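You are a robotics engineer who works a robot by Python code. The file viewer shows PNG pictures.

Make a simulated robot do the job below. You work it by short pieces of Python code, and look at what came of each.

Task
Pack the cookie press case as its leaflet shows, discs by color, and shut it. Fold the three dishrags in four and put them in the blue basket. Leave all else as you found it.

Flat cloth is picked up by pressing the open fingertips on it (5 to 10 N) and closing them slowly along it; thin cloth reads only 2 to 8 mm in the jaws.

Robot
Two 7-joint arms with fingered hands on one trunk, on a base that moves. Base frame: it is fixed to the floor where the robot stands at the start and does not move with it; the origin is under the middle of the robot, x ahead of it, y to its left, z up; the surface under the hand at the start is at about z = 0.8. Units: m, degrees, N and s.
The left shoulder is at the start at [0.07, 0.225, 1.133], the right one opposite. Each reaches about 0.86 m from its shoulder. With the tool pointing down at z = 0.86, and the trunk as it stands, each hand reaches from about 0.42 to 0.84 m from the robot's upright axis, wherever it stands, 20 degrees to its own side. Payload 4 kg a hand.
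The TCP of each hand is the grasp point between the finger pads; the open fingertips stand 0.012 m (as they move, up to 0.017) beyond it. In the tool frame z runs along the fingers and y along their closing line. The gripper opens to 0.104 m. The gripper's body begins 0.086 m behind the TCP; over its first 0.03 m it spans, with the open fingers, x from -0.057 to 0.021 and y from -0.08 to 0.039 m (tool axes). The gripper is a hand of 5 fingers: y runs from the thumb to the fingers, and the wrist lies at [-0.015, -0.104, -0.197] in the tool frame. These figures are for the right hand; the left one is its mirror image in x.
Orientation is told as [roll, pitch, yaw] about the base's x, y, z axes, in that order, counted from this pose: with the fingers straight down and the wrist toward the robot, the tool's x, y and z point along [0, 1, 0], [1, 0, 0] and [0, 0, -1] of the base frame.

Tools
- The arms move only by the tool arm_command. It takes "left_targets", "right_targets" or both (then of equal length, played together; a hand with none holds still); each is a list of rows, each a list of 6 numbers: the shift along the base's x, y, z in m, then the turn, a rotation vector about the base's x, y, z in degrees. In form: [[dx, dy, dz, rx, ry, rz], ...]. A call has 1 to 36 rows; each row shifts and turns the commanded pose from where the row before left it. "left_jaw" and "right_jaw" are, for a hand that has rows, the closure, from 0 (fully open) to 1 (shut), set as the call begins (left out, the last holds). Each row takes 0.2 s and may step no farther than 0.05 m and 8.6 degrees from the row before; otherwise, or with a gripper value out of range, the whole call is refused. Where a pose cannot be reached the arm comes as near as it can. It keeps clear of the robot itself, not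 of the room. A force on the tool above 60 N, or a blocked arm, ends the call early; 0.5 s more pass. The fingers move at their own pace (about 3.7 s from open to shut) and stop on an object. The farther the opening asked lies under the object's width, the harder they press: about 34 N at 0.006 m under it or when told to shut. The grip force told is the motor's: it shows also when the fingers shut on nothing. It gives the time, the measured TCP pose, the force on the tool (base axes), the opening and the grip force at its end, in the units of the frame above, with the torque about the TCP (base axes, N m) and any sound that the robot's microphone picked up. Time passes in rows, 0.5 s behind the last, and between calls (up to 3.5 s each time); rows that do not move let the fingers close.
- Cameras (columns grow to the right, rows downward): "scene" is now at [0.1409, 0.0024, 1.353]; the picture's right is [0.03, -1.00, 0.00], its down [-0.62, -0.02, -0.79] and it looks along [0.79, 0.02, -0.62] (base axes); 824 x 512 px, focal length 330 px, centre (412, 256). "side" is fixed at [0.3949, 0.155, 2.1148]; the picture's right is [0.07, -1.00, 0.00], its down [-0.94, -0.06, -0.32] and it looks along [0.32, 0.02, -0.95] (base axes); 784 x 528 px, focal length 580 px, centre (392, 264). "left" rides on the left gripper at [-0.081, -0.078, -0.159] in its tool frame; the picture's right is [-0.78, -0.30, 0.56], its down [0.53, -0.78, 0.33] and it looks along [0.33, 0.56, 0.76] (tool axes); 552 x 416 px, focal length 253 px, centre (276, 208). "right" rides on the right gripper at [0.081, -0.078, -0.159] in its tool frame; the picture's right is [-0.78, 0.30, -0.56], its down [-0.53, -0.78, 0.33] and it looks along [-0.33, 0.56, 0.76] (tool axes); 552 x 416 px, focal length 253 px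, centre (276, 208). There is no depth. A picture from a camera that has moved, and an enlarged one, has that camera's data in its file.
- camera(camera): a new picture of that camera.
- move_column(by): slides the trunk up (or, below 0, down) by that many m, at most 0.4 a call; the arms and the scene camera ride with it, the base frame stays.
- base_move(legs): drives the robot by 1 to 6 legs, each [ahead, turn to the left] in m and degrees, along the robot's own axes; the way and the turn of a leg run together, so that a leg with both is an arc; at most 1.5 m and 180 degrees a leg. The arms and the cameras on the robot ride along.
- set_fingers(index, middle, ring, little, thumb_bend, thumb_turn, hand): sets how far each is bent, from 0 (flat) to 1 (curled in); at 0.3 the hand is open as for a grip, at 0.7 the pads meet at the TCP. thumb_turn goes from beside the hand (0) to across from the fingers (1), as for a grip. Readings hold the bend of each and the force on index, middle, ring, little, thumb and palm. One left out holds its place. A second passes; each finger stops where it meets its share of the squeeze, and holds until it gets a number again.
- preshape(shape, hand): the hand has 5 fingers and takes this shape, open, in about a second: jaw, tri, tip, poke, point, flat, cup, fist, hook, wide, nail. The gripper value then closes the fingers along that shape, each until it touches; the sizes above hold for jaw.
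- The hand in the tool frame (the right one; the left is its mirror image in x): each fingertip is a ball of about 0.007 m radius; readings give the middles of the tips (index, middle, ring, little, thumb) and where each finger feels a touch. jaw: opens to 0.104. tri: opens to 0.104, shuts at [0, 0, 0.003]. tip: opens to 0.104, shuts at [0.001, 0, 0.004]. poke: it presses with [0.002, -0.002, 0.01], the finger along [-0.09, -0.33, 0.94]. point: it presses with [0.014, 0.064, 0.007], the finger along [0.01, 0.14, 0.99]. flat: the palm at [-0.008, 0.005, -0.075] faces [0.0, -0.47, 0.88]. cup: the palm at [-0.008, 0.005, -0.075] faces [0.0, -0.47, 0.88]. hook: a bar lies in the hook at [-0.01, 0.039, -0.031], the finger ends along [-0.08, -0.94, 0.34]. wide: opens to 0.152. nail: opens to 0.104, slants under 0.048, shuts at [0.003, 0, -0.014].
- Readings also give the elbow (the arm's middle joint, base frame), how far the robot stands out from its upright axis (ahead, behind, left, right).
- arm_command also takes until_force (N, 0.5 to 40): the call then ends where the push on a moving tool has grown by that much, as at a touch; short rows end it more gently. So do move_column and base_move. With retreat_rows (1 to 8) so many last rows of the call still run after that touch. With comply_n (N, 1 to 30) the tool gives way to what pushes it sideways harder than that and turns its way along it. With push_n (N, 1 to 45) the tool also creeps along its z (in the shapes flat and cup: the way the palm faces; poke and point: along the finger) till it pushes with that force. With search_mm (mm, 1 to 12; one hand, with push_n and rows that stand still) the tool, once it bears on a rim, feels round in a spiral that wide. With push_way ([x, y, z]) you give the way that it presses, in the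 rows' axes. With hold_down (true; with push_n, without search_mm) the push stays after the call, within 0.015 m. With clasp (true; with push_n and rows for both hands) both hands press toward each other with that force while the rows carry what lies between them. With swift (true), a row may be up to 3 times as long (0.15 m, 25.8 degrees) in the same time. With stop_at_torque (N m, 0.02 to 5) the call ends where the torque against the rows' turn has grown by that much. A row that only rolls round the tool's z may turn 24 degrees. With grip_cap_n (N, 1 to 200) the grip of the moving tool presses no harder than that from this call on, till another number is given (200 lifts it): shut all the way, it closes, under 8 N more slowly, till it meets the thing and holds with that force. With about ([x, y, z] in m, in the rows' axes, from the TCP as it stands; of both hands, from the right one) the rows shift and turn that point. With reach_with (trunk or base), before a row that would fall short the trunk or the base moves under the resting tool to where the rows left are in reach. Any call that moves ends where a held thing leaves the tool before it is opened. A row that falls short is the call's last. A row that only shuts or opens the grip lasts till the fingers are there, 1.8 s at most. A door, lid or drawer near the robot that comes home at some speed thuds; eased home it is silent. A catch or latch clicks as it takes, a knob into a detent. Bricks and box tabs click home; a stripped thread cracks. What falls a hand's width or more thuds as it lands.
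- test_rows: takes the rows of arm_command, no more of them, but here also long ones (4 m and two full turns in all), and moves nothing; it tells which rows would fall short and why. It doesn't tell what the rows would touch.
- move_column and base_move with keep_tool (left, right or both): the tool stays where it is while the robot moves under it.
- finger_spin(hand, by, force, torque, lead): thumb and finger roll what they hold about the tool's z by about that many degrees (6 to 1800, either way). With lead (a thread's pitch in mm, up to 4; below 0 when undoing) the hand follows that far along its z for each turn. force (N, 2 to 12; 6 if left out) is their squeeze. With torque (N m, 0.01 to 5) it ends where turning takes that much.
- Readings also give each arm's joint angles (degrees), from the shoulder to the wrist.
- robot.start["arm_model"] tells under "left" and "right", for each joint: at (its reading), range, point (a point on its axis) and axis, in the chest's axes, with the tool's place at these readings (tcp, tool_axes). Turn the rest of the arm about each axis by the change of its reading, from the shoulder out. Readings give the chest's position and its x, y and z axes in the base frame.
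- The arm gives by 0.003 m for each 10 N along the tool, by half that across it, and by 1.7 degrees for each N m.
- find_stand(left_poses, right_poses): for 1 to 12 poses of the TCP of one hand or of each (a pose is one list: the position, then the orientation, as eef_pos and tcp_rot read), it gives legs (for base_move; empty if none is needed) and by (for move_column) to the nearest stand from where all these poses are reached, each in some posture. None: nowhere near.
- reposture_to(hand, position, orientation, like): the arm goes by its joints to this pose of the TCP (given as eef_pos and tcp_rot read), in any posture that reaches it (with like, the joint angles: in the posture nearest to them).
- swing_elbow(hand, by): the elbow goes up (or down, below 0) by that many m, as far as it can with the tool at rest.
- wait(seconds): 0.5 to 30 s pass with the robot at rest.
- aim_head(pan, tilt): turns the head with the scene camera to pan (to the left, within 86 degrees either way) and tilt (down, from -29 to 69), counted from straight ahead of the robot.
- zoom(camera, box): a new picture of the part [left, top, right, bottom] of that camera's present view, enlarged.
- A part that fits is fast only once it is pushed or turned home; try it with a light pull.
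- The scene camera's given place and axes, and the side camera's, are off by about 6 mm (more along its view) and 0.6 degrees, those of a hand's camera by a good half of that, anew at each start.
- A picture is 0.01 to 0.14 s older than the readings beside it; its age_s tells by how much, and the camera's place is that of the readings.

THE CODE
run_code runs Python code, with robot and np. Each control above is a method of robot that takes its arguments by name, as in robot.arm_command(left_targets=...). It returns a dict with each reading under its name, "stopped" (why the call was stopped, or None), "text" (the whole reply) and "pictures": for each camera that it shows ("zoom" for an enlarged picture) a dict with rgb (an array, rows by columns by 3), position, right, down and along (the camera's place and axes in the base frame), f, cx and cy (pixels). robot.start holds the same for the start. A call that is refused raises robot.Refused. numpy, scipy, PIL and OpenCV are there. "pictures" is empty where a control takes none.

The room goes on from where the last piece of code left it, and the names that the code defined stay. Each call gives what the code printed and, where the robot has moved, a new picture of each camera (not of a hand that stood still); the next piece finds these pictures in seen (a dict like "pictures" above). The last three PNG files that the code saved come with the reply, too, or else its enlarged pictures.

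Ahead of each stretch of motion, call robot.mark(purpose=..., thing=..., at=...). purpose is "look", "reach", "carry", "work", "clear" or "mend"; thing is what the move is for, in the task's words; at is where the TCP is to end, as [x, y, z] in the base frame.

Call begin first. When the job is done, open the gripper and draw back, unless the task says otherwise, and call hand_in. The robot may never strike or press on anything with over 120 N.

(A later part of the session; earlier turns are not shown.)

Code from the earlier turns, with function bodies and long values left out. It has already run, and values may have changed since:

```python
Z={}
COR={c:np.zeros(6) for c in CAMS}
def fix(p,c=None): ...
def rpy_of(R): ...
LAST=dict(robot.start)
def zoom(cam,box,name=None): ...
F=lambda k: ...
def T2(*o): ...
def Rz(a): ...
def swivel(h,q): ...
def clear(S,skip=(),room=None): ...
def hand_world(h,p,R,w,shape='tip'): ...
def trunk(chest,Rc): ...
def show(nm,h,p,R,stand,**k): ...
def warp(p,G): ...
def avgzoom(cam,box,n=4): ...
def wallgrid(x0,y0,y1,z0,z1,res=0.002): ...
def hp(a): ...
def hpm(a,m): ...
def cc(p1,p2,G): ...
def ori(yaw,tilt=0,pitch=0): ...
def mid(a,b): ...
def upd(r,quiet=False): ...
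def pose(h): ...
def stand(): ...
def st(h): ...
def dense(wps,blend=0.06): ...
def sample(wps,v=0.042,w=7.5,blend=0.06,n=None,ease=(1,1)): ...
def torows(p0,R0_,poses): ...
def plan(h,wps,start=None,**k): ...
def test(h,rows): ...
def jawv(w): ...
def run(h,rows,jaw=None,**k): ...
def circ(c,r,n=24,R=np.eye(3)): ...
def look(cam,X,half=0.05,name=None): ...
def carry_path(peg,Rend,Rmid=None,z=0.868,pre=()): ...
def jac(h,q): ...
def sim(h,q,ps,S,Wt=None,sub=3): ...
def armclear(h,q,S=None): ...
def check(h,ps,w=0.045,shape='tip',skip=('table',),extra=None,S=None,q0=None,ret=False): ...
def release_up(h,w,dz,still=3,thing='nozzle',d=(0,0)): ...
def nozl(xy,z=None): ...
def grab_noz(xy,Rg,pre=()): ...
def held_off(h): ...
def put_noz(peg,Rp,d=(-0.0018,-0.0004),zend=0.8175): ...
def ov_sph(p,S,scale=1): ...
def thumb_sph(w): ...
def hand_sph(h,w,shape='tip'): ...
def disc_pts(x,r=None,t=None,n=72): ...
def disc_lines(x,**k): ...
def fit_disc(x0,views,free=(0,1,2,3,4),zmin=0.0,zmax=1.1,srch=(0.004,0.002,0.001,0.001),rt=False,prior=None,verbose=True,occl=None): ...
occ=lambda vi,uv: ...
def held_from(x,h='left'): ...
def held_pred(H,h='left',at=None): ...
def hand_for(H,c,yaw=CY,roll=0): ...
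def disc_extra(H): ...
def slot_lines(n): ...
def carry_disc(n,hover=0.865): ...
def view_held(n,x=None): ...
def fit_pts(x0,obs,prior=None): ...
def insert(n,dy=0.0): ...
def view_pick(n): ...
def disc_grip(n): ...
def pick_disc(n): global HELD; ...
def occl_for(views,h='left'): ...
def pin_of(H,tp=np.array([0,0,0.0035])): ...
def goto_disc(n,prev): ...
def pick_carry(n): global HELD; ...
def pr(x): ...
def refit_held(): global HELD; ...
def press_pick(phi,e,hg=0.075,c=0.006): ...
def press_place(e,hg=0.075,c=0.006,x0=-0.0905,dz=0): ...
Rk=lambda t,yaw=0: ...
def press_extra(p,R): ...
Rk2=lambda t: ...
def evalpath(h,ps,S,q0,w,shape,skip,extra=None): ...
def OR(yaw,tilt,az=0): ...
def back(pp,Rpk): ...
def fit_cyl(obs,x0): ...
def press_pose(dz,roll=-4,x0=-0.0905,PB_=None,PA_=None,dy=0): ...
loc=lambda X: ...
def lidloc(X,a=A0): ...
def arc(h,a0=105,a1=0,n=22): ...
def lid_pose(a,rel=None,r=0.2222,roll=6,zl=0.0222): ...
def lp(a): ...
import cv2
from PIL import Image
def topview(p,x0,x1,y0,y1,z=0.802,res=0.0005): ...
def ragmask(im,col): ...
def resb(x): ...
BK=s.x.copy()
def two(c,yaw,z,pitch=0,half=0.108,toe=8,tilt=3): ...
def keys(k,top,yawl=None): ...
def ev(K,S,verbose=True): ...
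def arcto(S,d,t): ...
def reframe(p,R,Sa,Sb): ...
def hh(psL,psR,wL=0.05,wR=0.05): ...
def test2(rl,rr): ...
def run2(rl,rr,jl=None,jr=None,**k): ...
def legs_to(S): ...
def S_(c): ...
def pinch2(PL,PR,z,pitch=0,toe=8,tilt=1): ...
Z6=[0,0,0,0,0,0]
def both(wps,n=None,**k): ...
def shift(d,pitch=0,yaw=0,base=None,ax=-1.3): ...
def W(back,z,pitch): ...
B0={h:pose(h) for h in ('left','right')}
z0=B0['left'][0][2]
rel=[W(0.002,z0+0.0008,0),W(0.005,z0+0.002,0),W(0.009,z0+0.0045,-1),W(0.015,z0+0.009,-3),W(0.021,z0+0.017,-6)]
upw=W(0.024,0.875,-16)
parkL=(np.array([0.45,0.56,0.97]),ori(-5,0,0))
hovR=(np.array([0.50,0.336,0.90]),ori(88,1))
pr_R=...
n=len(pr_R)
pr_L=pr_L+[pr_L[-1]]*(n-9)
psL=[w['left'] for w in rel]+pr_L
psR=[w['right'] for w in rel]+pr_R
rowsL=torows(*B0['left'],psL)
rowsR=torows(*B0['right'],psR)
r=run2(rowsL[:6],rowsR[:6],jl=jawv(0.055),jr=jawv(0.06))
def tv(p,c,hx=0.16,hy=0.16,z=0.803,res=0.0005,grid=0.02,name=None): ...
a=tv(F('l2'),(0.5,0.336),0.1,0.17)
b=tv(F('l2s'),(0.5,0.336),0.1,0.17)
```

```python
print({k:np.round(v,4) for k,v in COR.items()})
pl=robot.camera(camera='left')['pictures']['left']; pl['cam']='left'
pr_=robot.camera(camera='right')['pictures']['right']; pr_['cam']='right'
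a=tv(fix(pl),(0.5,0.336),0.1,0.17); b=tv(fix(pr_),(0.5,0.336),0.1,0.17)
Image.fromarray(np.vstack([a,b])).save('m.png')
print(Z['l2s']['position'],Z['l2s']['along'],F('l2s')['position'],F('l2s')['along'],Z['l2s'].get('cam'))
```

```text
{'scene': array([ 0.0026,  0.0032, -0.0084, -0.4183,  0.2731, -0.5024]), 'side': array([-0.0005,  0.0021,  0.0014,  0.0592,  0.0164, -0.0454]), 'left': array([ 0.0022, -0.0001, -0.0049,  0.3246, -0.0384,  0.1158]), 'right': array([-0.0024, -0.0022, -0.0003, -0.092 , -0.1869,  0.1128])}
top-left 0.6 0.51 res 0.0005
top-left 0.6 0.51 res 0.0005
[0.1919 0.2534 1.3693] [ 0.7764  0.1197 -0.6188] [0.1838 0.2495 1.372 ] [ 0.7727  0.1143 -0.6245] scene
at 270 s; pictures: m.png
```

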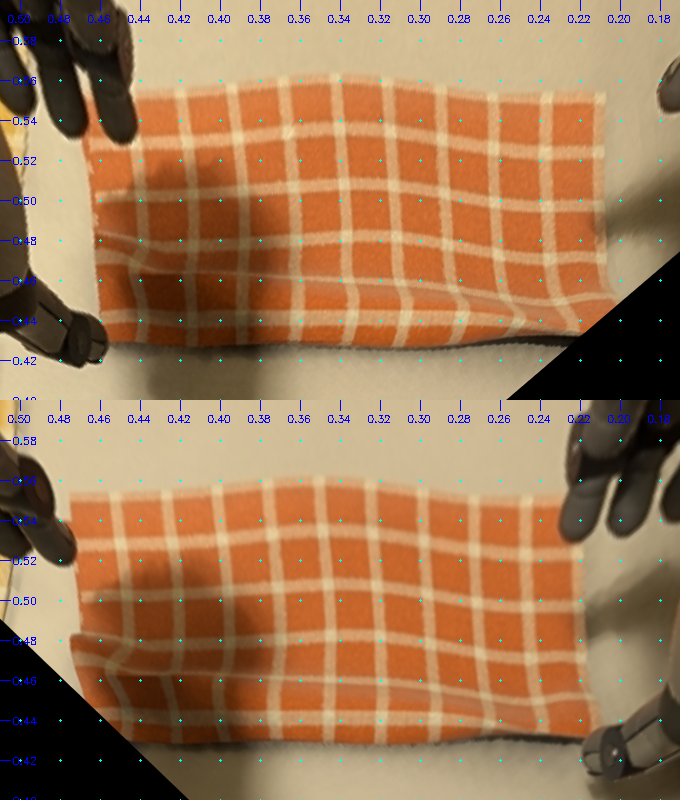

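```python
tgt=(np.array([0.490,0.3445,0.822]),ori(91,-1))
print(tgt[1][:,2])
psR,rowsR=plan('right',[(np.array([0.465,0.285,0.895]),ori(45)),(np.array([0.488,0.340,0.868]),ori(84)),tgt],blend=0.04,w=7.8)
n=len(psR)
psL,_=plan('left',[(np.array([0.455,0.48,0.90]),ori(-7,0,2)),parkL],blend=0.04,n=8); psL=psL+[psL[-1]]*(n-8); rowsL=torows(*pose('left'),psL)
print(n); check('left',psL,w=0.055,shape='jaw',skip=()); check('right',psR,w=0.06,shape='jaw'); print(hh(psL,psR)); test2(rowsL,rowsR)
robot.mark(purpose="reach",thing="orange dishrag",at=[0.49,0.3445,0.815])
r=run2(rowsL,rowsR)
p,R=pose('right'); print([(p+R@np.array(x)).round(4).tolist() for x in LAST['right_fingertips']])
```

```text
[-0.0174 -0.0003 -0.9998]
14
left 14 rows; hand (0.0436, 'table', 28, 0) arm (0.1976, 'table', 16, 0) self (0.1218, 0) lim (0, 'j4', 0) err 0.0000 end sw 76 [42.0, 76.0, -34.0, 135.0, 65.0, -76.0, 42.0]
right 14 rows; hand (0.0382, 'lid', 21, 0) arm (0.0532, 'lid', 7, 0) self (0.0732, 0) lim (4, 'j6', 0) err 0.0000 end sw 78 [67.0, 25.0, -85.0, 100.0, 77.0, -53.0, -11.0]
(0.0326, 0, 49, 49)
test2: every row is in reach
left fingertips at the last pose, as now bent (base frame): [[0.484, 0.552, 0.966], [0.485, 0.569, 0.966], [0.487, 0.585, 0.97], [0.49, 0.6, 0.982], [0.414, 0.564, 0.967]]
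right fingertips at the last pose, as now bent (base frame): [[0.483, 0.381, 0.818], [0.5, 0.382, 0.818], [0.516, 0.381, 0.82], [0.532, 0.383, 0.833], [0.49, 0.306, 0.819]]
left p [0.4501, 0.5603, 0.9706] rot [-0.3, -0.4, -5.1] F [-0.8, 1.7, -2.3] w 0.0547 g 0.0 ff [0.0, 0.0, 0.0, 0.0, 0.0, 0.1] 
   q [41.2, 76.2, -32.9, 135.4, 64.8, -75.1, 41.7] sw 77 t 273.1 stand [0.0524, 0.2334, 7.3, 1.1499]
right p [0.4892, 0.3442, 0.8217] rot [1.1, 0.1, 90.8] F [0.2, 0.4, 0.8] w 0.0598 g 0.1 ff [0.0, 0.1, 0.0, 0.1, 0.0, 0.0] 
   q [67.4, 24.7, -85.3, 100.1, 76.7, -52.5, -11.1] sw 78 t 273.1 stand [0.0524, 0.2334, 7.3, 1.1499]
[[0.4826, 0.3808, 0.8179], [0.5001, 0.382, 0.8169], [0.5161, 0.3815, 0.8196], [0.5319, 0.384, 0.8325], [0.4896, 0.3065, 0.8185]]
at 273 s; pictures: scene, right, left, side
```

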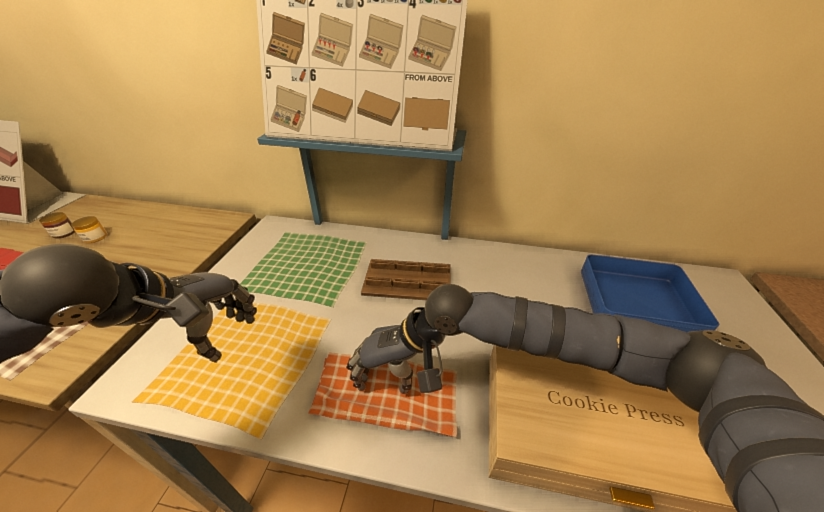

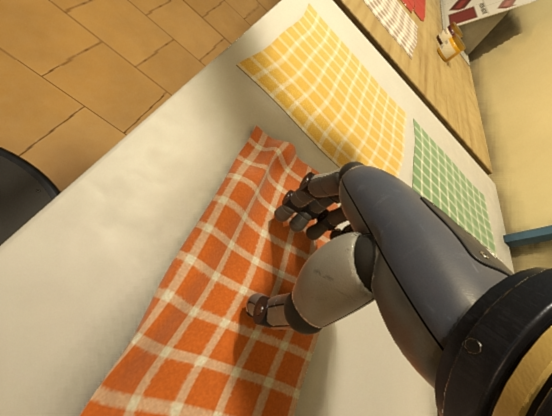

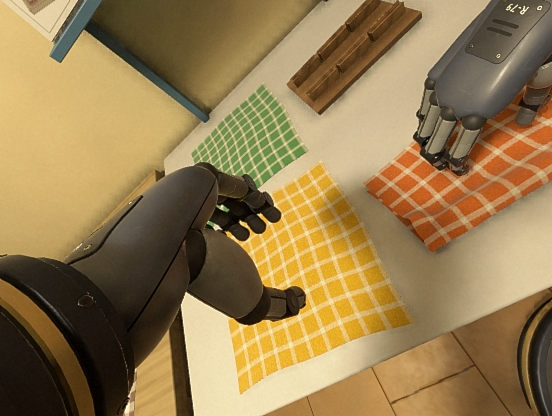

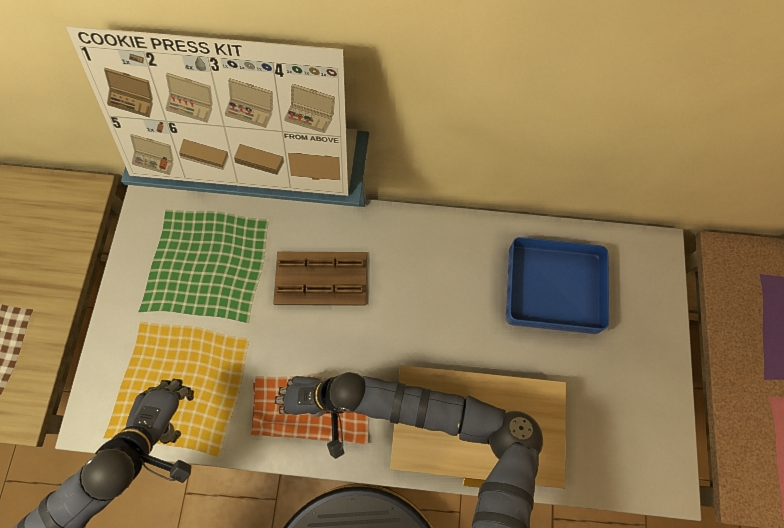

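```python
robot.mark(purpose="work",thing="orange dishrag",at=[0.49,0.3445,0.814])
r=run('right',[[0,0,-0.004,0,0,0],Z6,Z6,Z6,Z6],push_n=8); print(r.get('right_mean force'))
if r['right_force'][2]>5:
    r=run('right',[Z6]*3,jaw=1.0,push_n=8,grip_cap_n=20)
p,R=pose('right'); print([(p+R@np.array(x)).round(4).tolist() for x in LAST['right_fingertips']])
zoom('right',[150,150,370,350],'zr'); zoom('left',[350,60,552,260],'zl'); zoom('scene',[300,330,470,450],'zs')
```

```text
right p [0.4896, 0.3452, 0.8128] rot [0.8, -0.2, 90.7] F [-0.5, 0.5, 8.2] w 0.0602 g 0.0 ff [0.1, 0.0, 0.0, 0.0, 0.0, 0.0] 
   q [66.4, 24.5, -85.7, 99.4, 75.7, -51.5, -11.5] sw 78 t 274.5 stand [0.0518, 0.2331, 7.3, 1.1499]
[-0.58, 1.22, 4.05]
right p [0.4896, 0.3443, 0.8145] rot [0.9, -0.1, 90.7] F [0.9, 0.6, 9.0] w 0.0 g 19.8 ff [0.0, 0.0, 0.0, 0.0, 0.0, 0.0] 
   q [66.5, 24.6, -85.5, 99.5, 76.0, -51.8, -11.5] sw 78 t 278.2 stand [0.0517, 0.2331, 7.3, 1.1499]
[[0.4838, 0.3459, 0.8107], [0.4992, 0.3487, 0.8096], [0.5173, 0.3457, 0.814], [0.5326, 0.3468, 0.8259], [0.4897, 0.3318, 0.8105]]
at 280 s; pictures: scene, right, side, 547_zoom.png, 548_zoom.png, 549_zoom.png
```

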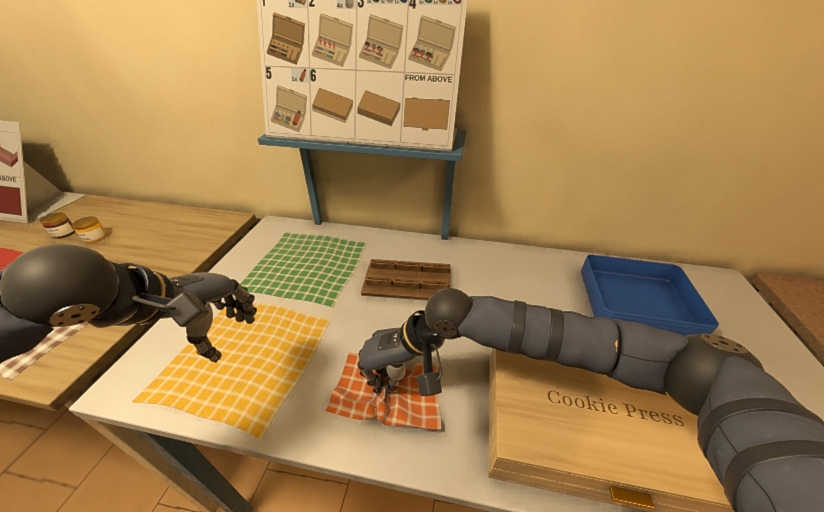

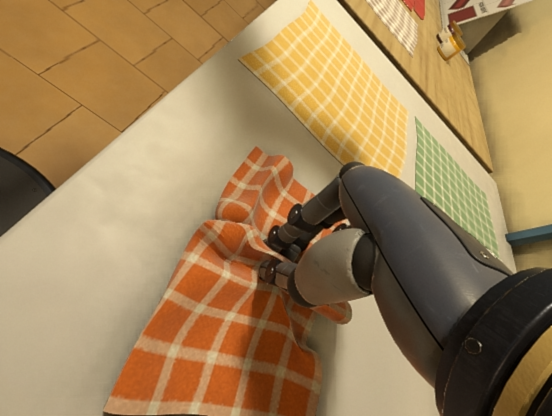

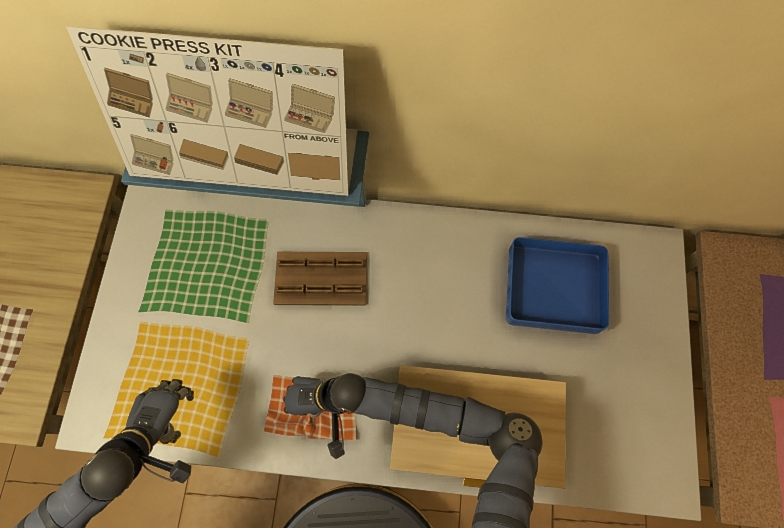

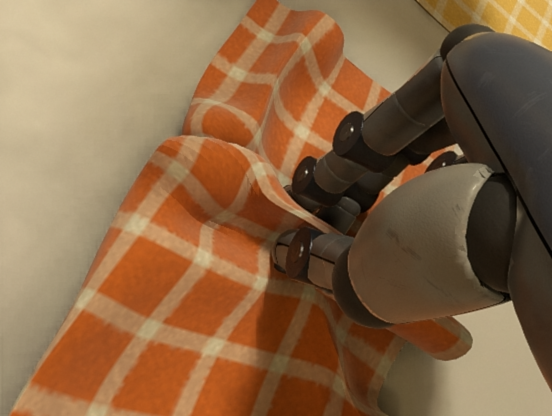

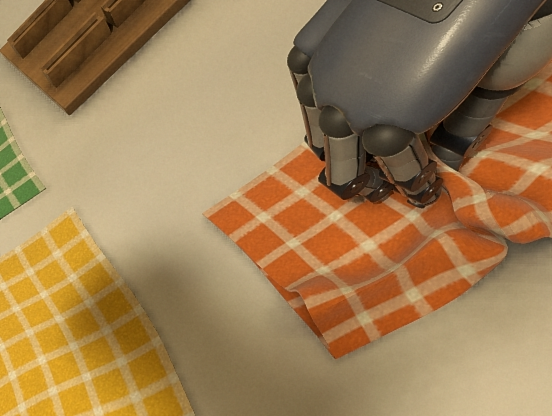

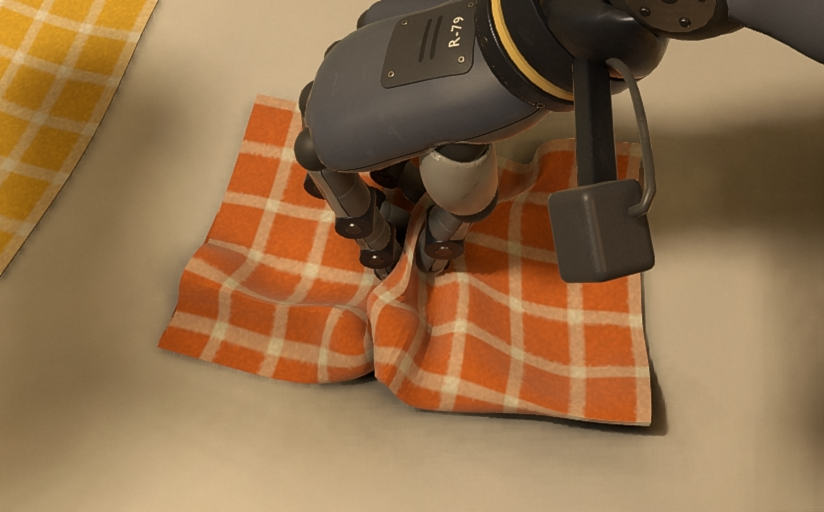

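```python
robot.mark(purpose="work",thing="orange dishrag",at=[0.49,0.3445,0.96])
r=run('right',[[0,0,d,0,0,0] for d in (0.006,0.012,0.016,0.016,0.012)])
zoom('right',[130,150,400,400],'zr'); zoom('left',[350,40,552,240],'zl'); zoom('scene',[300,310,470,440],'zs')
```

```text
right p [0.4897, 0.3438, 0.8725] rot [0.9, -0.2, 90.7] F [-0.4, 0.3, -1.6] w 0.0 g 20.6 ff [0.0, 0.0, 0.0, 0.1, 0.0, 0.0] 
   q [71.3, 25.4, -81.8, 103.3, 79.6, -57.0, -8.4] sw 77 t 281.6 stand [0.0524, 0.2333, 7.3, 1.1498]
at 282 s; pictures: scene, right, side, 552_zoom.png, 553_zoom.png, 554_zoom.png
```

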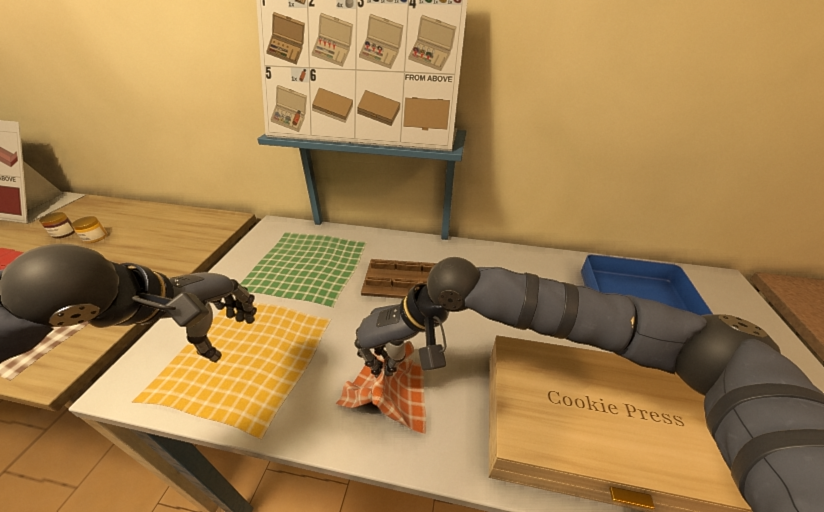

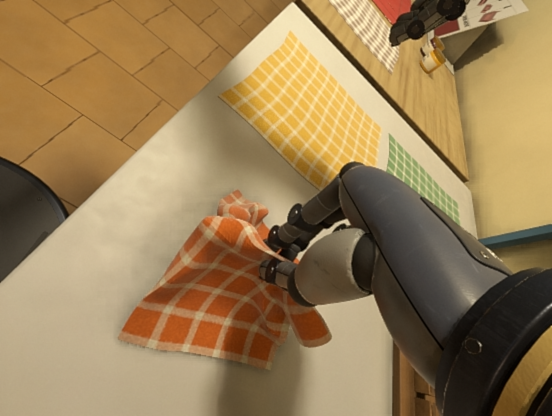

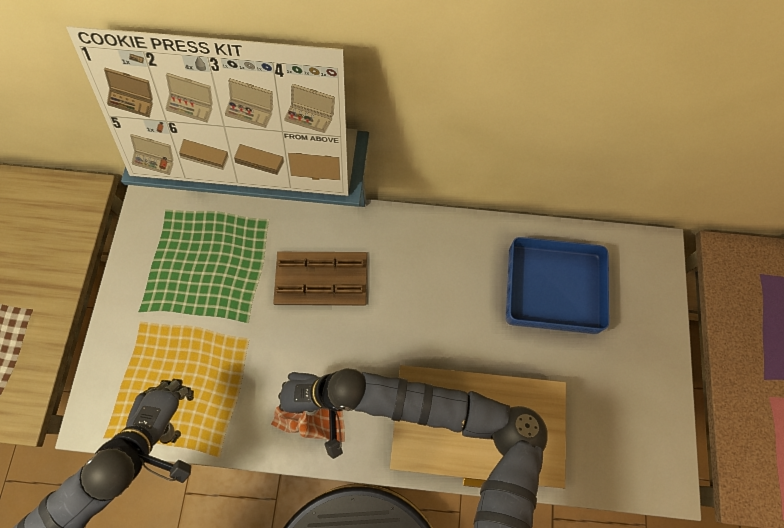

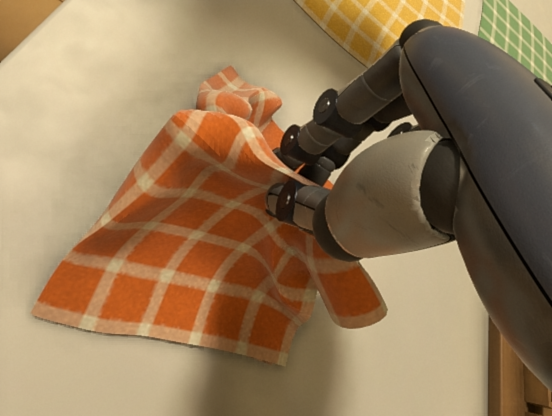

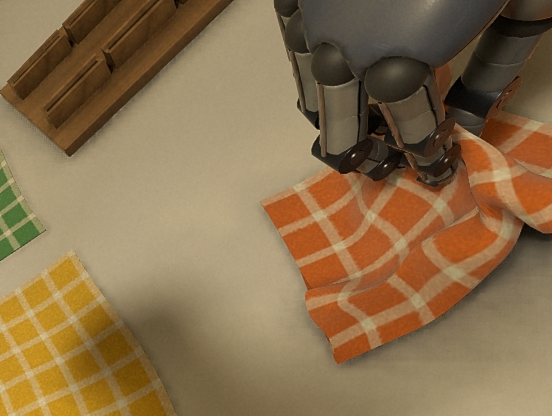

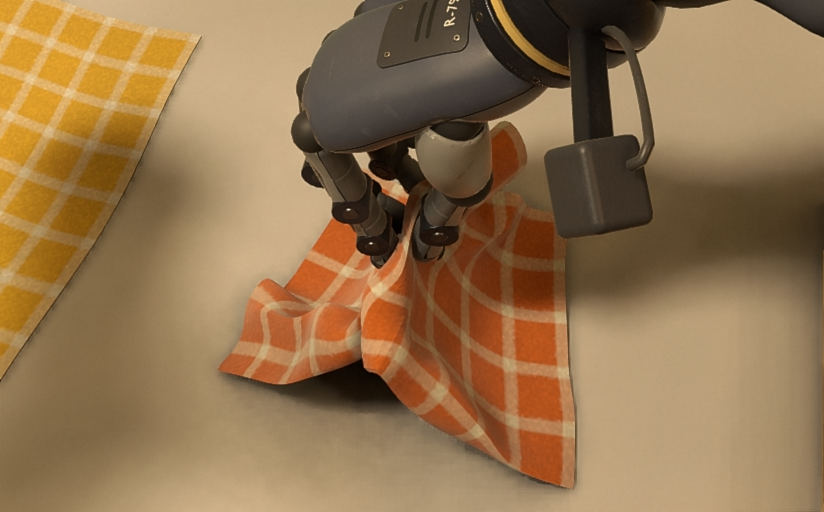

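```python
r=run('right',[[0,0,d,0,0,0] for d in (0.012,0.02,0.02,0.02,0.014,0.006)])
zoom('right',[130,150,400,400],'zr'); zoom('left',[350,0,552,200],'zl'); zoom('scene',[300,270,470,410],'zs')
```

```text
right p [0.4895, 0.344, 0.964] rot [0.9, -0.1, 90.7] F [-2.0, 0.8, -1.2] w 0.0 g 20.8 ff [0.1, 0.0, 0.0, 0.0, 0.0, 0.0] 
   q [80.3, 24.9, -76.4, 105.1, 87.9, -64.4, -5.0] sw 77 t 283.5 stand [0.0524, 0.2333, 7.3, 1.1489]
at 285 s; pictures: scene, right, side, 557_zoom.png, 558_zoom.png, 559_zoom.png
```

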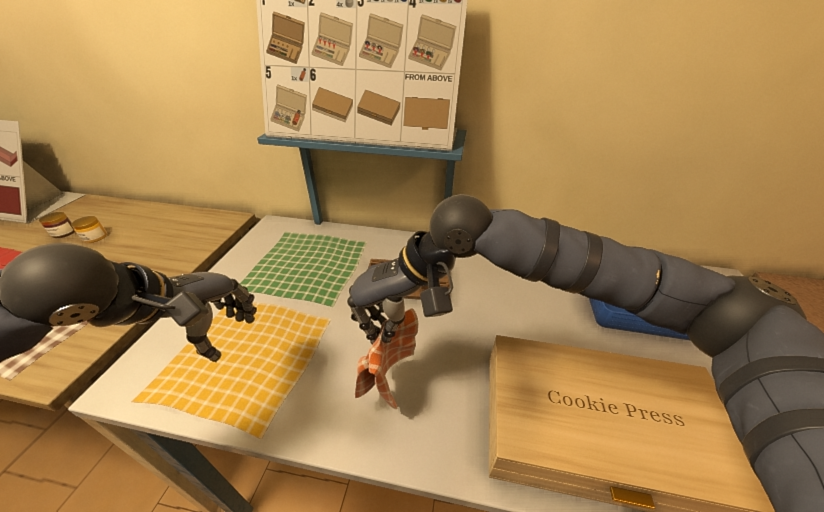

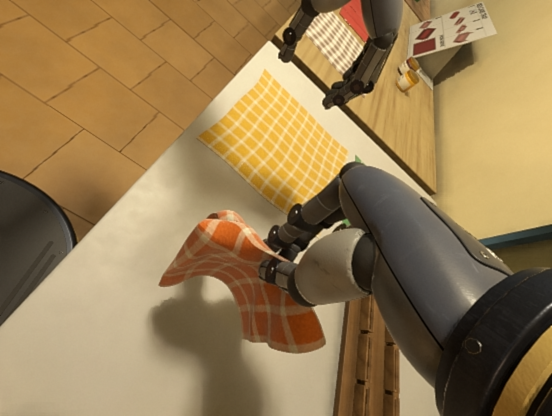

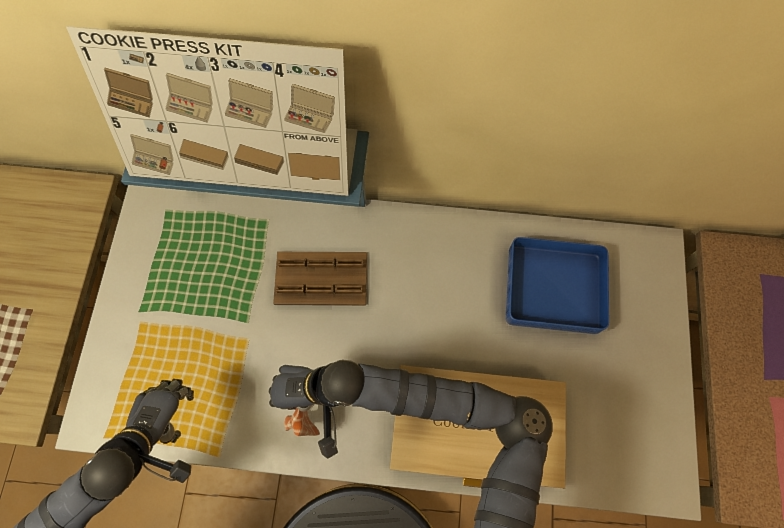

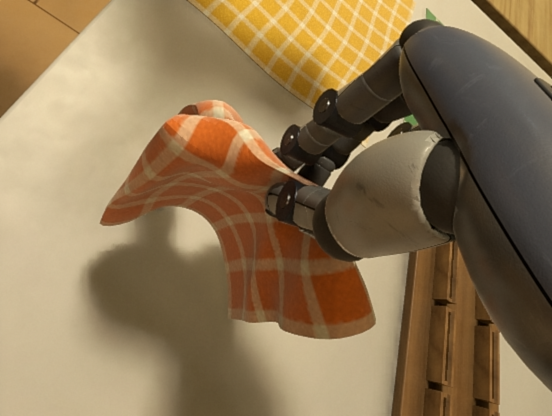

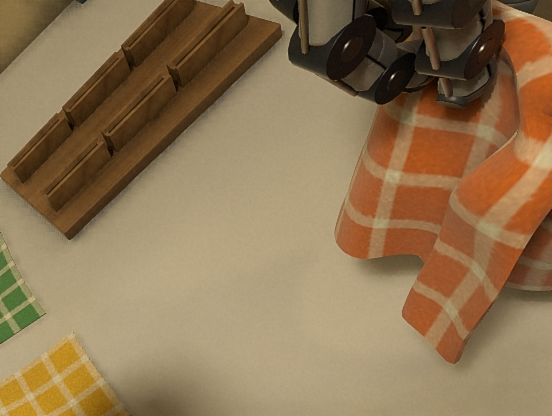

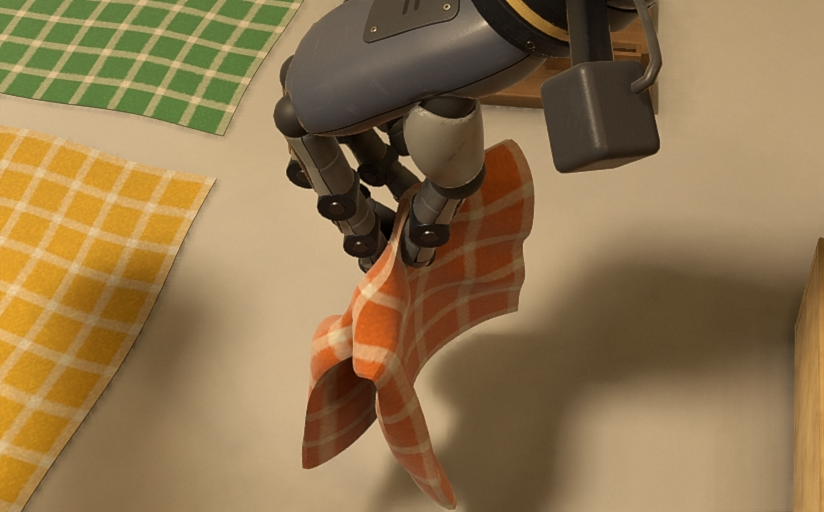

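```python
for c in ('scene','right','side'): Z['h'+c]=dict(seen[c]); Z['h'+c]['cam']=c
print('near thumb-side corner',T2(('zr',101,225),('zs',455,508)))
print('far thumb-side corner',T2(('zr',231,319),('zs',517,311)))
print('far top',T2(('zr',374,324),('zs',511,140)))
print('near finger-side corner',T2(('zl',455,363),('zs',304,468)))
S1=list(stand()); B1=arcto(S1,0.205,10); print(B1)
pR,RR=reframe(*pose('right'),S1,B1); print(pR,rpy_of(RR))
def bpt(x,y,z): return np.array([BK[0],BK[1],z])+Rz(BK[2])@np.array([x,y,0])
def bori(pitch,tilt=0): return Rz(BK[2])@ori(0,tilt,pitch)
def swing_wps(pR,RR):
    return [(np.array([0.69,0.25,1.01]),ori(65)),(np.array([0.80,-0.05,1.02]),ori(25,0,8)),(bpt(0.11,-0.002,1.015),bori(18)),(bpt(0.118,-0.002,0.985),bori(20))]
ps,rows=plan('right',swing_wps(pR,RR),start=(pR,RR),blend=0.06,v=0.045)
lay=[(bpt(0.09,-0.002,0.945),bori(20)),(bpt(0.03,-0.002,0.89),bori(20)),(bpt(-0.015,-0.002,0.85),bori(17)),(bpt(-0.036,-0.002,0.83),bori(15))]
ps2,rows2=plan('right',lay,start=ps[-1],v=0.018,blend=0.03)
q=check('right',ps,w=0,shape='jaw',S=B1,skip=()); q=check('right',ps2,w=0,shape='jaw',S=B1,q0=q,skip=())
# test in the present stand
tp=[reframe(p,R,B1,S1) for p,R in ps+ps2]
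test('right',torows(*pose('right'),tp[::2]+[tp[-1]]))
```

```text
near thumb-side corner (array([0.4369, 0.3092, 0.8519]), array([0.0007, 0.0007]))
far thumb-side corner (array([0.5249, 0.293 , 0.8737]), array([0.0019, 0.0019]))
far top (array([0.5469, 0.3021, 0.9682]), array([0.0009, 0.0009]))
near finger-side corner (array([0.4415, 0.3773, 0.8573]), array([0.0003, 0.0003]))
[np.float64(0.25244021810082345), np.float64(0.2769158210502928), 17.3, 1.1489]
[0.6637 0.4618 0.964 ] [  0.9  -0.1 100.7]
right 19 rows; hand (0.0503, 'wall', 10, 18) arm (0.1188, 'shelf', 13, 0) self (0.1421, 5) lim (9, 'j4', 6) err 0.0000 end sw 95 [75.0, 100.0, -80.0, 91.0, 74.0, -30.0, 22.0]
right 15 rows; hand (0.011, 'bkF', 33, 14) arm (0.081, 'lid', 17, 14) self (0.3369, 14) lim (29, 'j3', 14) err 0.0000 end sw 111 [87.0, 116.0, -118.0, 109.0, 32.0, -15.0, 57.0]
test: every row is in reach
at 285 s; pictures: scene, side
```

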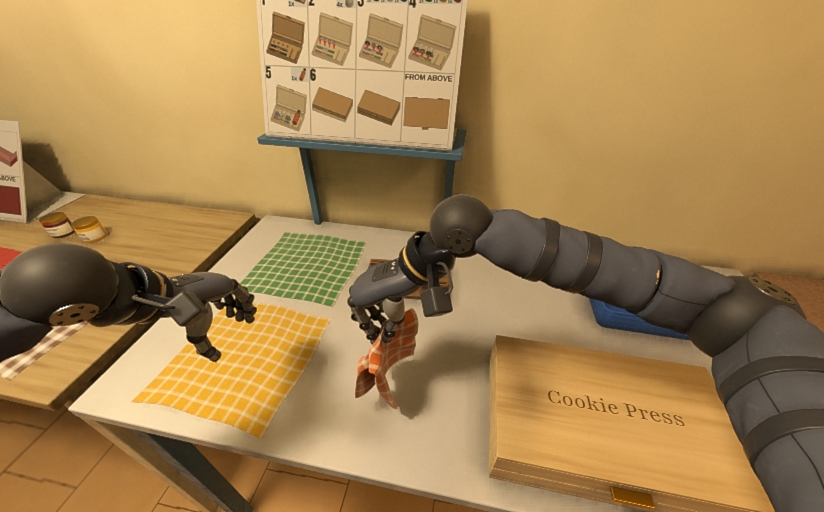

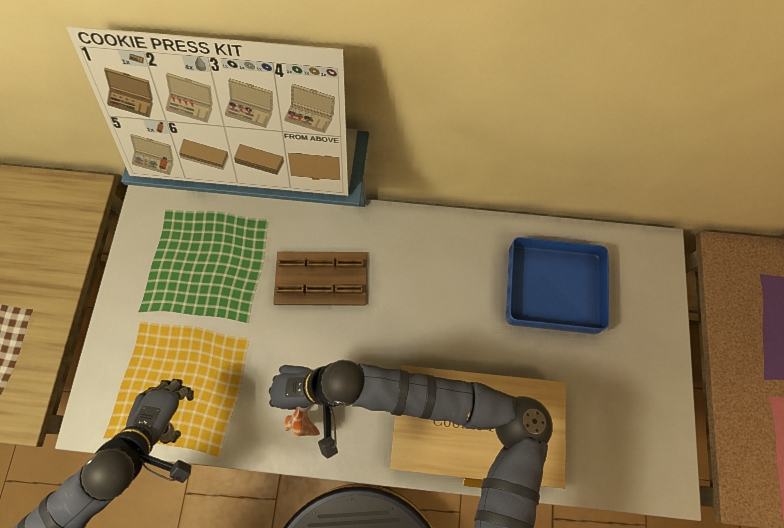

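```python
for xb in (0.03,0.04):
  for pt in (0,-10,-20):
    print(xb,pt,[clear(hand_world('right',bpt(xb,0,z),bori(pt),w,'jaw'),skip=('table',))[:2] for w,z in ((0,0.828),(0.02,0.833),(0.03,0.845),(0.03,0.86))])
def swing_fw():
    return [(np.array([0.66,0.22,1.015]),ori(62)),(np.array([0.625,-0.10,1.02]),ori(15,0,-5)),(bpt(-0.165,0,1.005),bori(-12))]
ps,rows=plan('right',swing_fw(),start=(pR,RR),blend=0.08,v=0.045)
lay=[(bpt(-0.125,0,0.955),bori(-15)),(bpt(-0.06,0,0.915),bori(-15)),(bpt(0.0,0,0.865),bori(-14)),(bpt(0.034,0,0.829),bori(-12))]
ps2,rows2=plan('right',lay,start=ps[-1],v=0.018,blend=0.03)
q=check('right',ps,w=0,shape='jaw',S=B1,skip=()); q=check('right',ps2,w=0,shape='jaw',S=B1,q0=q,skip=())
tp=[reframe(p,R,B1,S1) for p,R in ps+ps2]
test('right',torows(*pose('right'),tp[::2]+[tp[-1]]))
```

```text
0.03 0 [(0.0213, 'bkB'), (0.0183, 'bkB'), (0.0233, 'bkB'), (0.0315, 'bkB')]
0.03 -10 [(0.0151, 'bkB'), (0.0112, 'bkB'), (0.0142, 'bkB'), (0.0251, 'bkB')]
0.03 -20 [(0.0085, 'bkB'), (0.0058, 'bkB'), (0.0066, 'bkB'), (0.0166, 'bkB')]
0.04 0 [(0.0116, 'bkB'), (0.0096, 'bkB'), (0.0145, 'bkB'), (0.0232, 'bkB')]
0.04 -10 [(0.0053, 'bkB'), (0.0016, 'bkB'), (0.0078, 'bkB'), (0.0177, 'bkB')]
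0.04 -20 [(0.0003, 'bkB'), (-0.0042, 'bkB'), (-0.0014, 'bkB'), (0.0115, 'bkB')]
right 18 rows; hand (0.1295, 'lid', 28, 17) arm (0.1196, 'shelf', 13, 0) self (0.1007, 7) lim (-3, 'j4', 9) err 0.0000 end sw 90 [81.0, 131.0, -73.0, 120.0, 96.0, -71.0, 11.0]
right 17 rows; hand (0.0101, 'bkB', 17, 16) arm (0.161, 'bkF', 17, 16) self (0.2975, 0) lim (17, 'j2', 0) err 0.0000 end sw 106 [73.0, 93.0, -93.0, 83.0, 87.0, -46.0, 13.0]
test: right hand would fall short: row 5, 6, 7 (row 5: joint 4 at its end (1 is at the shoulder); short by 0.053 m and 9.0 degrees; another posture of the arm reaches the last pose; with reach_with the robot looks for a place from which the rows are in reach)
at 285 s; pictures: scene, side
```

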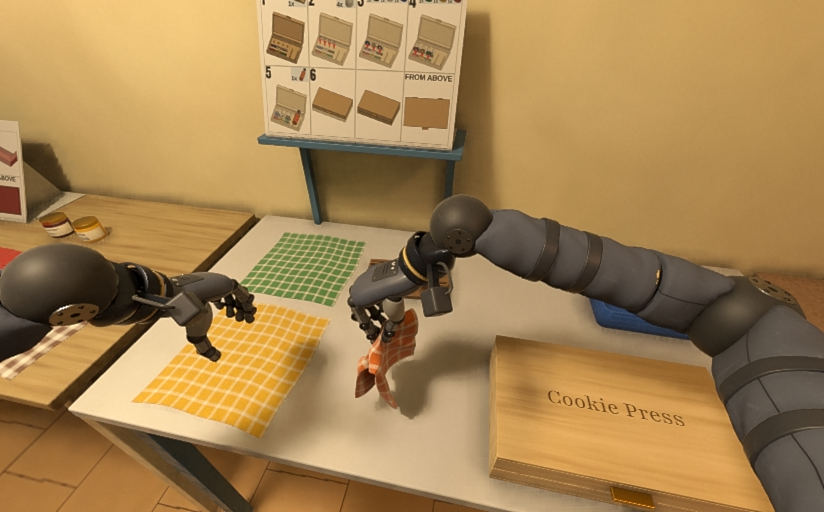

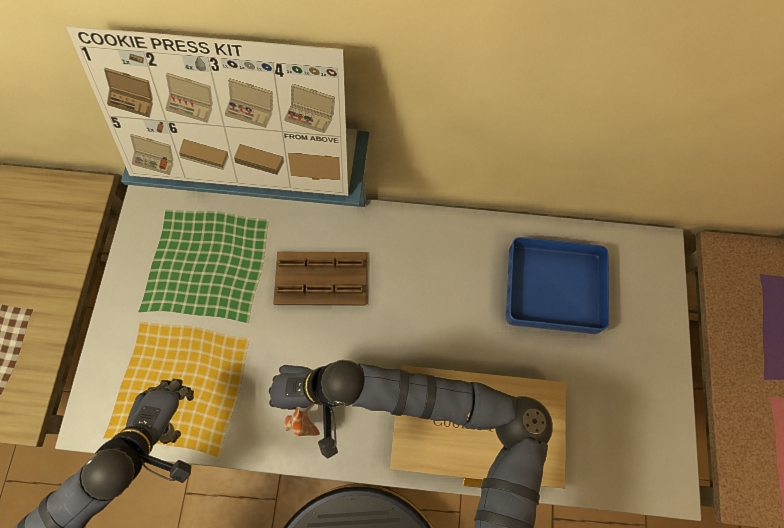

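```python
def swing_fw():
    return [(np.array([0.72,0.22,1.005]),ori(68)),(np.array([0.715,-0.05,1.005]),ori(28,0,-6)),(bpt(-0.135,0.02,0.995),bori(-12)),(bpt(-0.138,0,0.965),bori(-14))]
ps,rows=plan('right',swing_fw(),start=(pR,RR),blend=0.07,v=0.045)
lay=[(bpt(-0.115,0,0.945),bori(-15)),(bpt(-0.06,0,0.915),bori(-15)),(bpt(0.0,0,0.865),bori(-14)),(bpt(0.032,0,0.829),bori(-11))]
ps2,rows2=plan('right',lay,start=ps[-1],v=0.018,blend=0.03)
q=check('right',ps,w=0,shape='jaw',S=B1,skip=()); q=check('right',ps2,w=0,shape='jaw',S=B1,q0=q,skip=())
tp=[reframe(p,R,B1,S1) for p,R in ps+ps2]
t=robot.test_rows(right_targets=np.array(torows(*pose('right'),tp)).tolist()); print(t['text'][:300])
if 'every row' in t['text']:
    robot.mark(purpose="carry",thing="orange dishrag",at=[float(x) for x in bpt(0.032,0,0.829)])
    r=robot.base_move(legs=[[0.205,10]]); upd(r); st('left'); st('right'); print(r['stopped'])
```

```text
right 19 rows; hand (0.0901, 'shelf', 26, 6) arm (0.1172, 'shelf', 13, 0) self (0.1644, 5) lim (12, 'j4', 8) err 0.0000 end sw 96 [76.0, 125.0, -78.0, 116.0, 92.0, -65.0, 13.0]
right 15 rows; hand (0.0127, 'bkB', 17, 14) arm (0.1581, 'bkF', 17, 14) self (0.3162, 0) lim (23, 'j2', 0) err 0.0000 end sw 107 [70.0, 94.0, -91.0, 85.0, 87.0, -44.0, 14.0]
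every row is in reach
right fingertips at the last pose, as now bent (base frame): [[0.552, -0.334, 0.825], [0.55, -0.351, 0.825], [0.541, -0.366, 0.83], [0.544, -0.383, 0.841], [0.536, -0.338, 0.828]]
left p [0.5856, 0.6682, 0.9697] rot [-0.3, -0.3, 5.5] F [0.6, -0.7, 1.3] w 0.0547 g 0.1 ff [0.0, 0.1, 0.0, 0.1, 0.0, 0.0] 
   q [41.4, 76.0, -32.9, 135.6, 64.6, -75.7, 42.3] sw 76 t 286.5 stand [0.2515, 0.2769, 17.6, 1.1489]
right p [0.6625, 0.4621, 0.9631] rot [1.0, -0.1, 100.7] F [-0.1, 2.2, -0.2] w 0.0 g 20.6 ff [0.1, 0.0, 0.0, 0.1, 0.0, 0.1] 
   q [80.3, 24.9, -76.5, 105.1, 87.9, -64.4, -5.0] sw 77 t 286.5 stand [0.2515, 0.2769, 17.6, 1.1489]
None
at 287 s; pictures: scene, right, left, side
```

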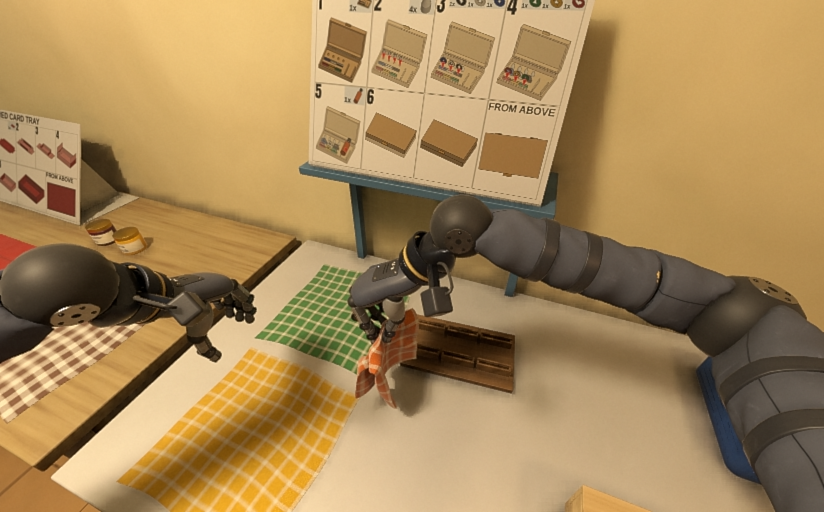

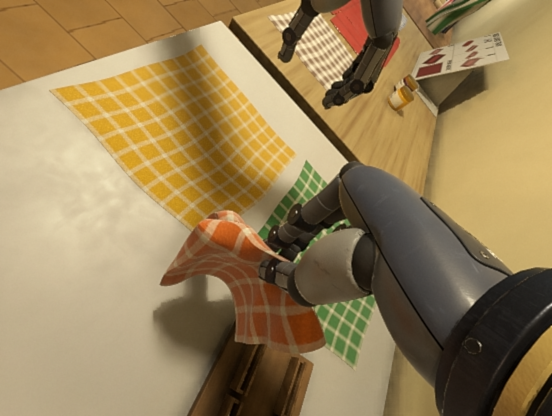

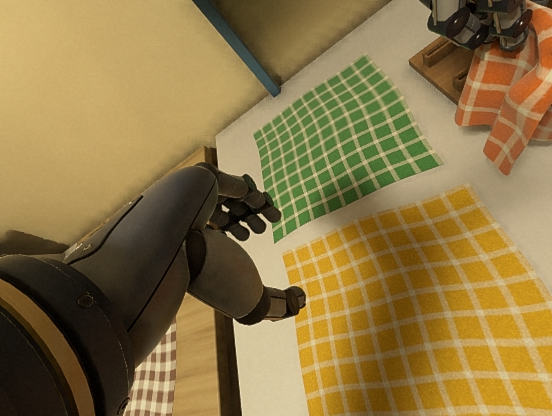

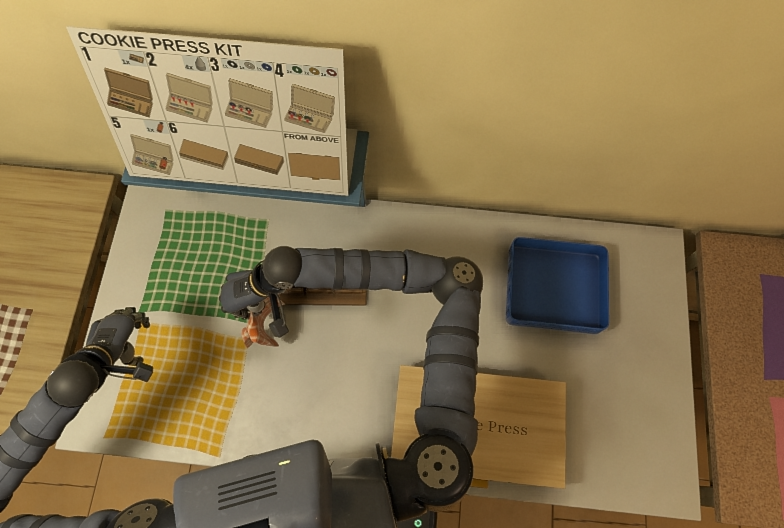

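```python
ps,rows=plan('right',swing_fw(),blend=0.07,v=0.045)
check('right',ps,w=0,shape='jaw',skip=()); t=robot.test_rows(right_targets=np.array(rows).tolist()); print(t['text'][:100])
if 'every row' in t['text']:
    r=run('right',rows)
    zoom('side',[480,230,640,390],'b1')
```

```text
right 19 rows; hand (0.0901, 'shelf', 26, 6) arm (0.1175, 'shelf', 13, 0) self (0.1646, 5) lim (12, 'j4', 8) err 0.0000 end sw 96 [76.0, 126.0, -78.0, 116.0, 93.0, -65.0, 12.0]
every row is in reach
right fingertips at the last pose, as now bent (base frame): [[0.672, -0.188, 
right p [0.6699, -0.1947, 0.966] rot [0.1, 14.2, -2.5] F [-2.0, 0.5, -0.8] w 0.0 g 20.3 ff [0.0, 0.0, 0.0, 0.1, 0.1, 0.0] 
   q [76.0, 125.3, -77.6, 116.2, 92.8, -64.9, 12.6] sw 96 t 292.4 stand [0.2504, 0.2759, 17.6, 1.1487]
at 293 s; pictures: scene, right, side, 570_zoom.png
```

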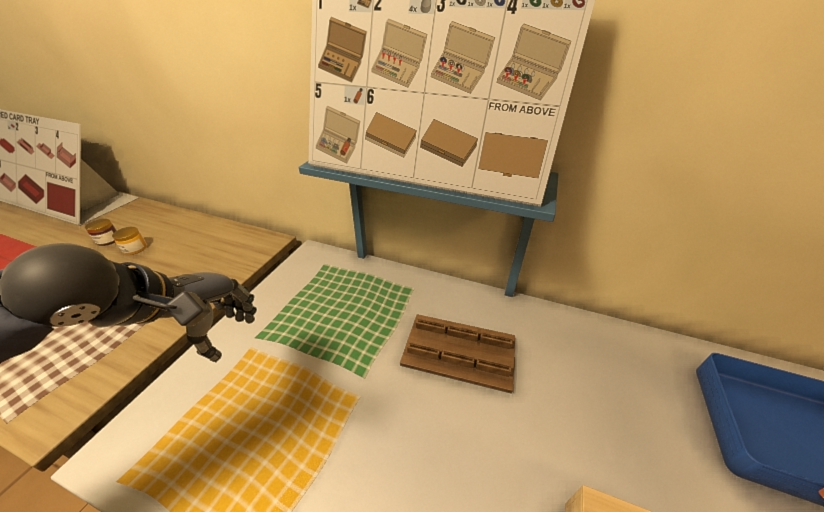

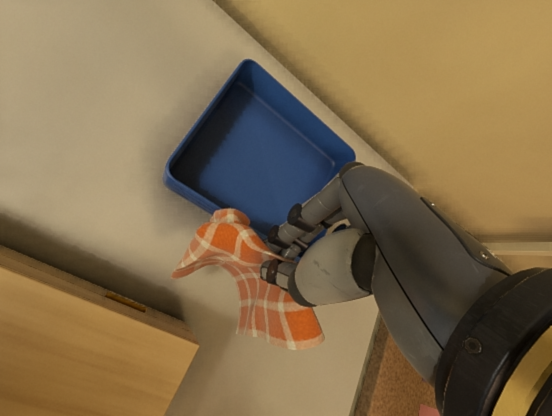

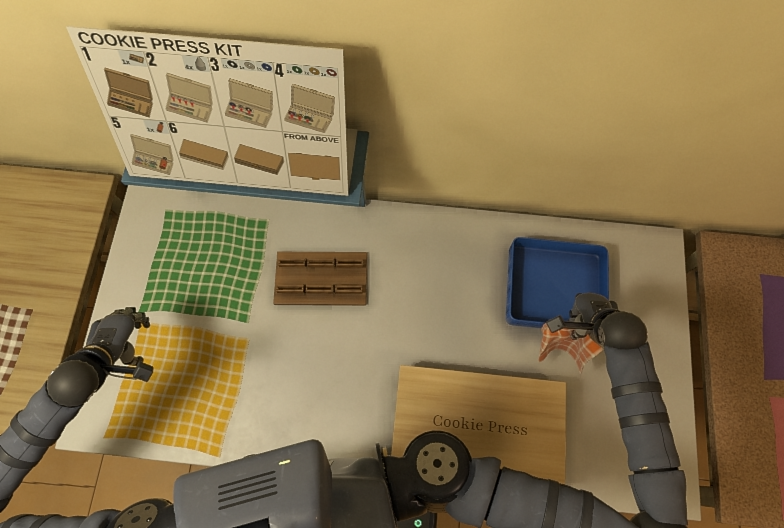

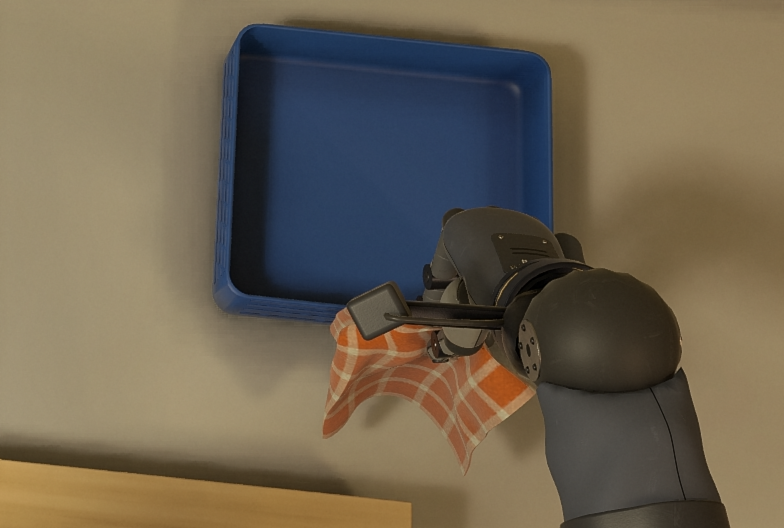

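```python
upd(robot.aim_head(pan=-42,tilt=38))
def lay_fw(zend=0.829,dy=0.0):
    return [(bpt(-0.127,dy,0.938),bori(-15)),(bpt(-0.06,dy,0.906),bori(-15)),(bpt(0.0,dy,max(0.865,zend+0.025)),bori(-14)),(bpt(0.032,dy,zend),bori(-11))]
ps2,rows2=plan('right',lay_fw(),v=0.017,blend=0.025)
check('right',ps2,w=0,shape='jaw',skip=()); t=robot.test_rows(right_targets=np.array(rows2).tolist()); print(len(rows2),t['text'][:100])
if 'every row' in t['text']:
    r=run('right',rows2)
    zoom('side',[490,215,640,350],'b2'); look('scene',bpt(0,0,0.83),0.16,'b2s')
```

```text
right 16 rows; hand (0.0127, 'bkB', 17, 15) arm (0.1581, 'bkF', 17, 15) self (0.3142, 0) lim (22, 'j2', 0) err 0.0000 end sw 107 [71.0, 94.0, -91.0, 84.0, 87.0, -44.0, 14.0]
16 every row is in reach
right fingertips at the last pose, as now bent (base frame): [[0.843, -0.194, 
right p [0.8405, -0.2013, 0.8287] rot [0.0, 10.9, -2.3] F [-0.9, 0.1, 1.2] w 0.0 g 20.0 ff [0.0, 0.0, 0.0, 0.1, 0.1, 0.0] 
   q [67.6, 93.3, -88.2, 84.3, 87.0, -44.2, 13.7] sw 107 t 298.5 stand [0.2502, 0.2759, 17.6, 1.1487]
at 299 s; pictures: scene, right, side, 575_zoom.png, 577_zoom.png
```

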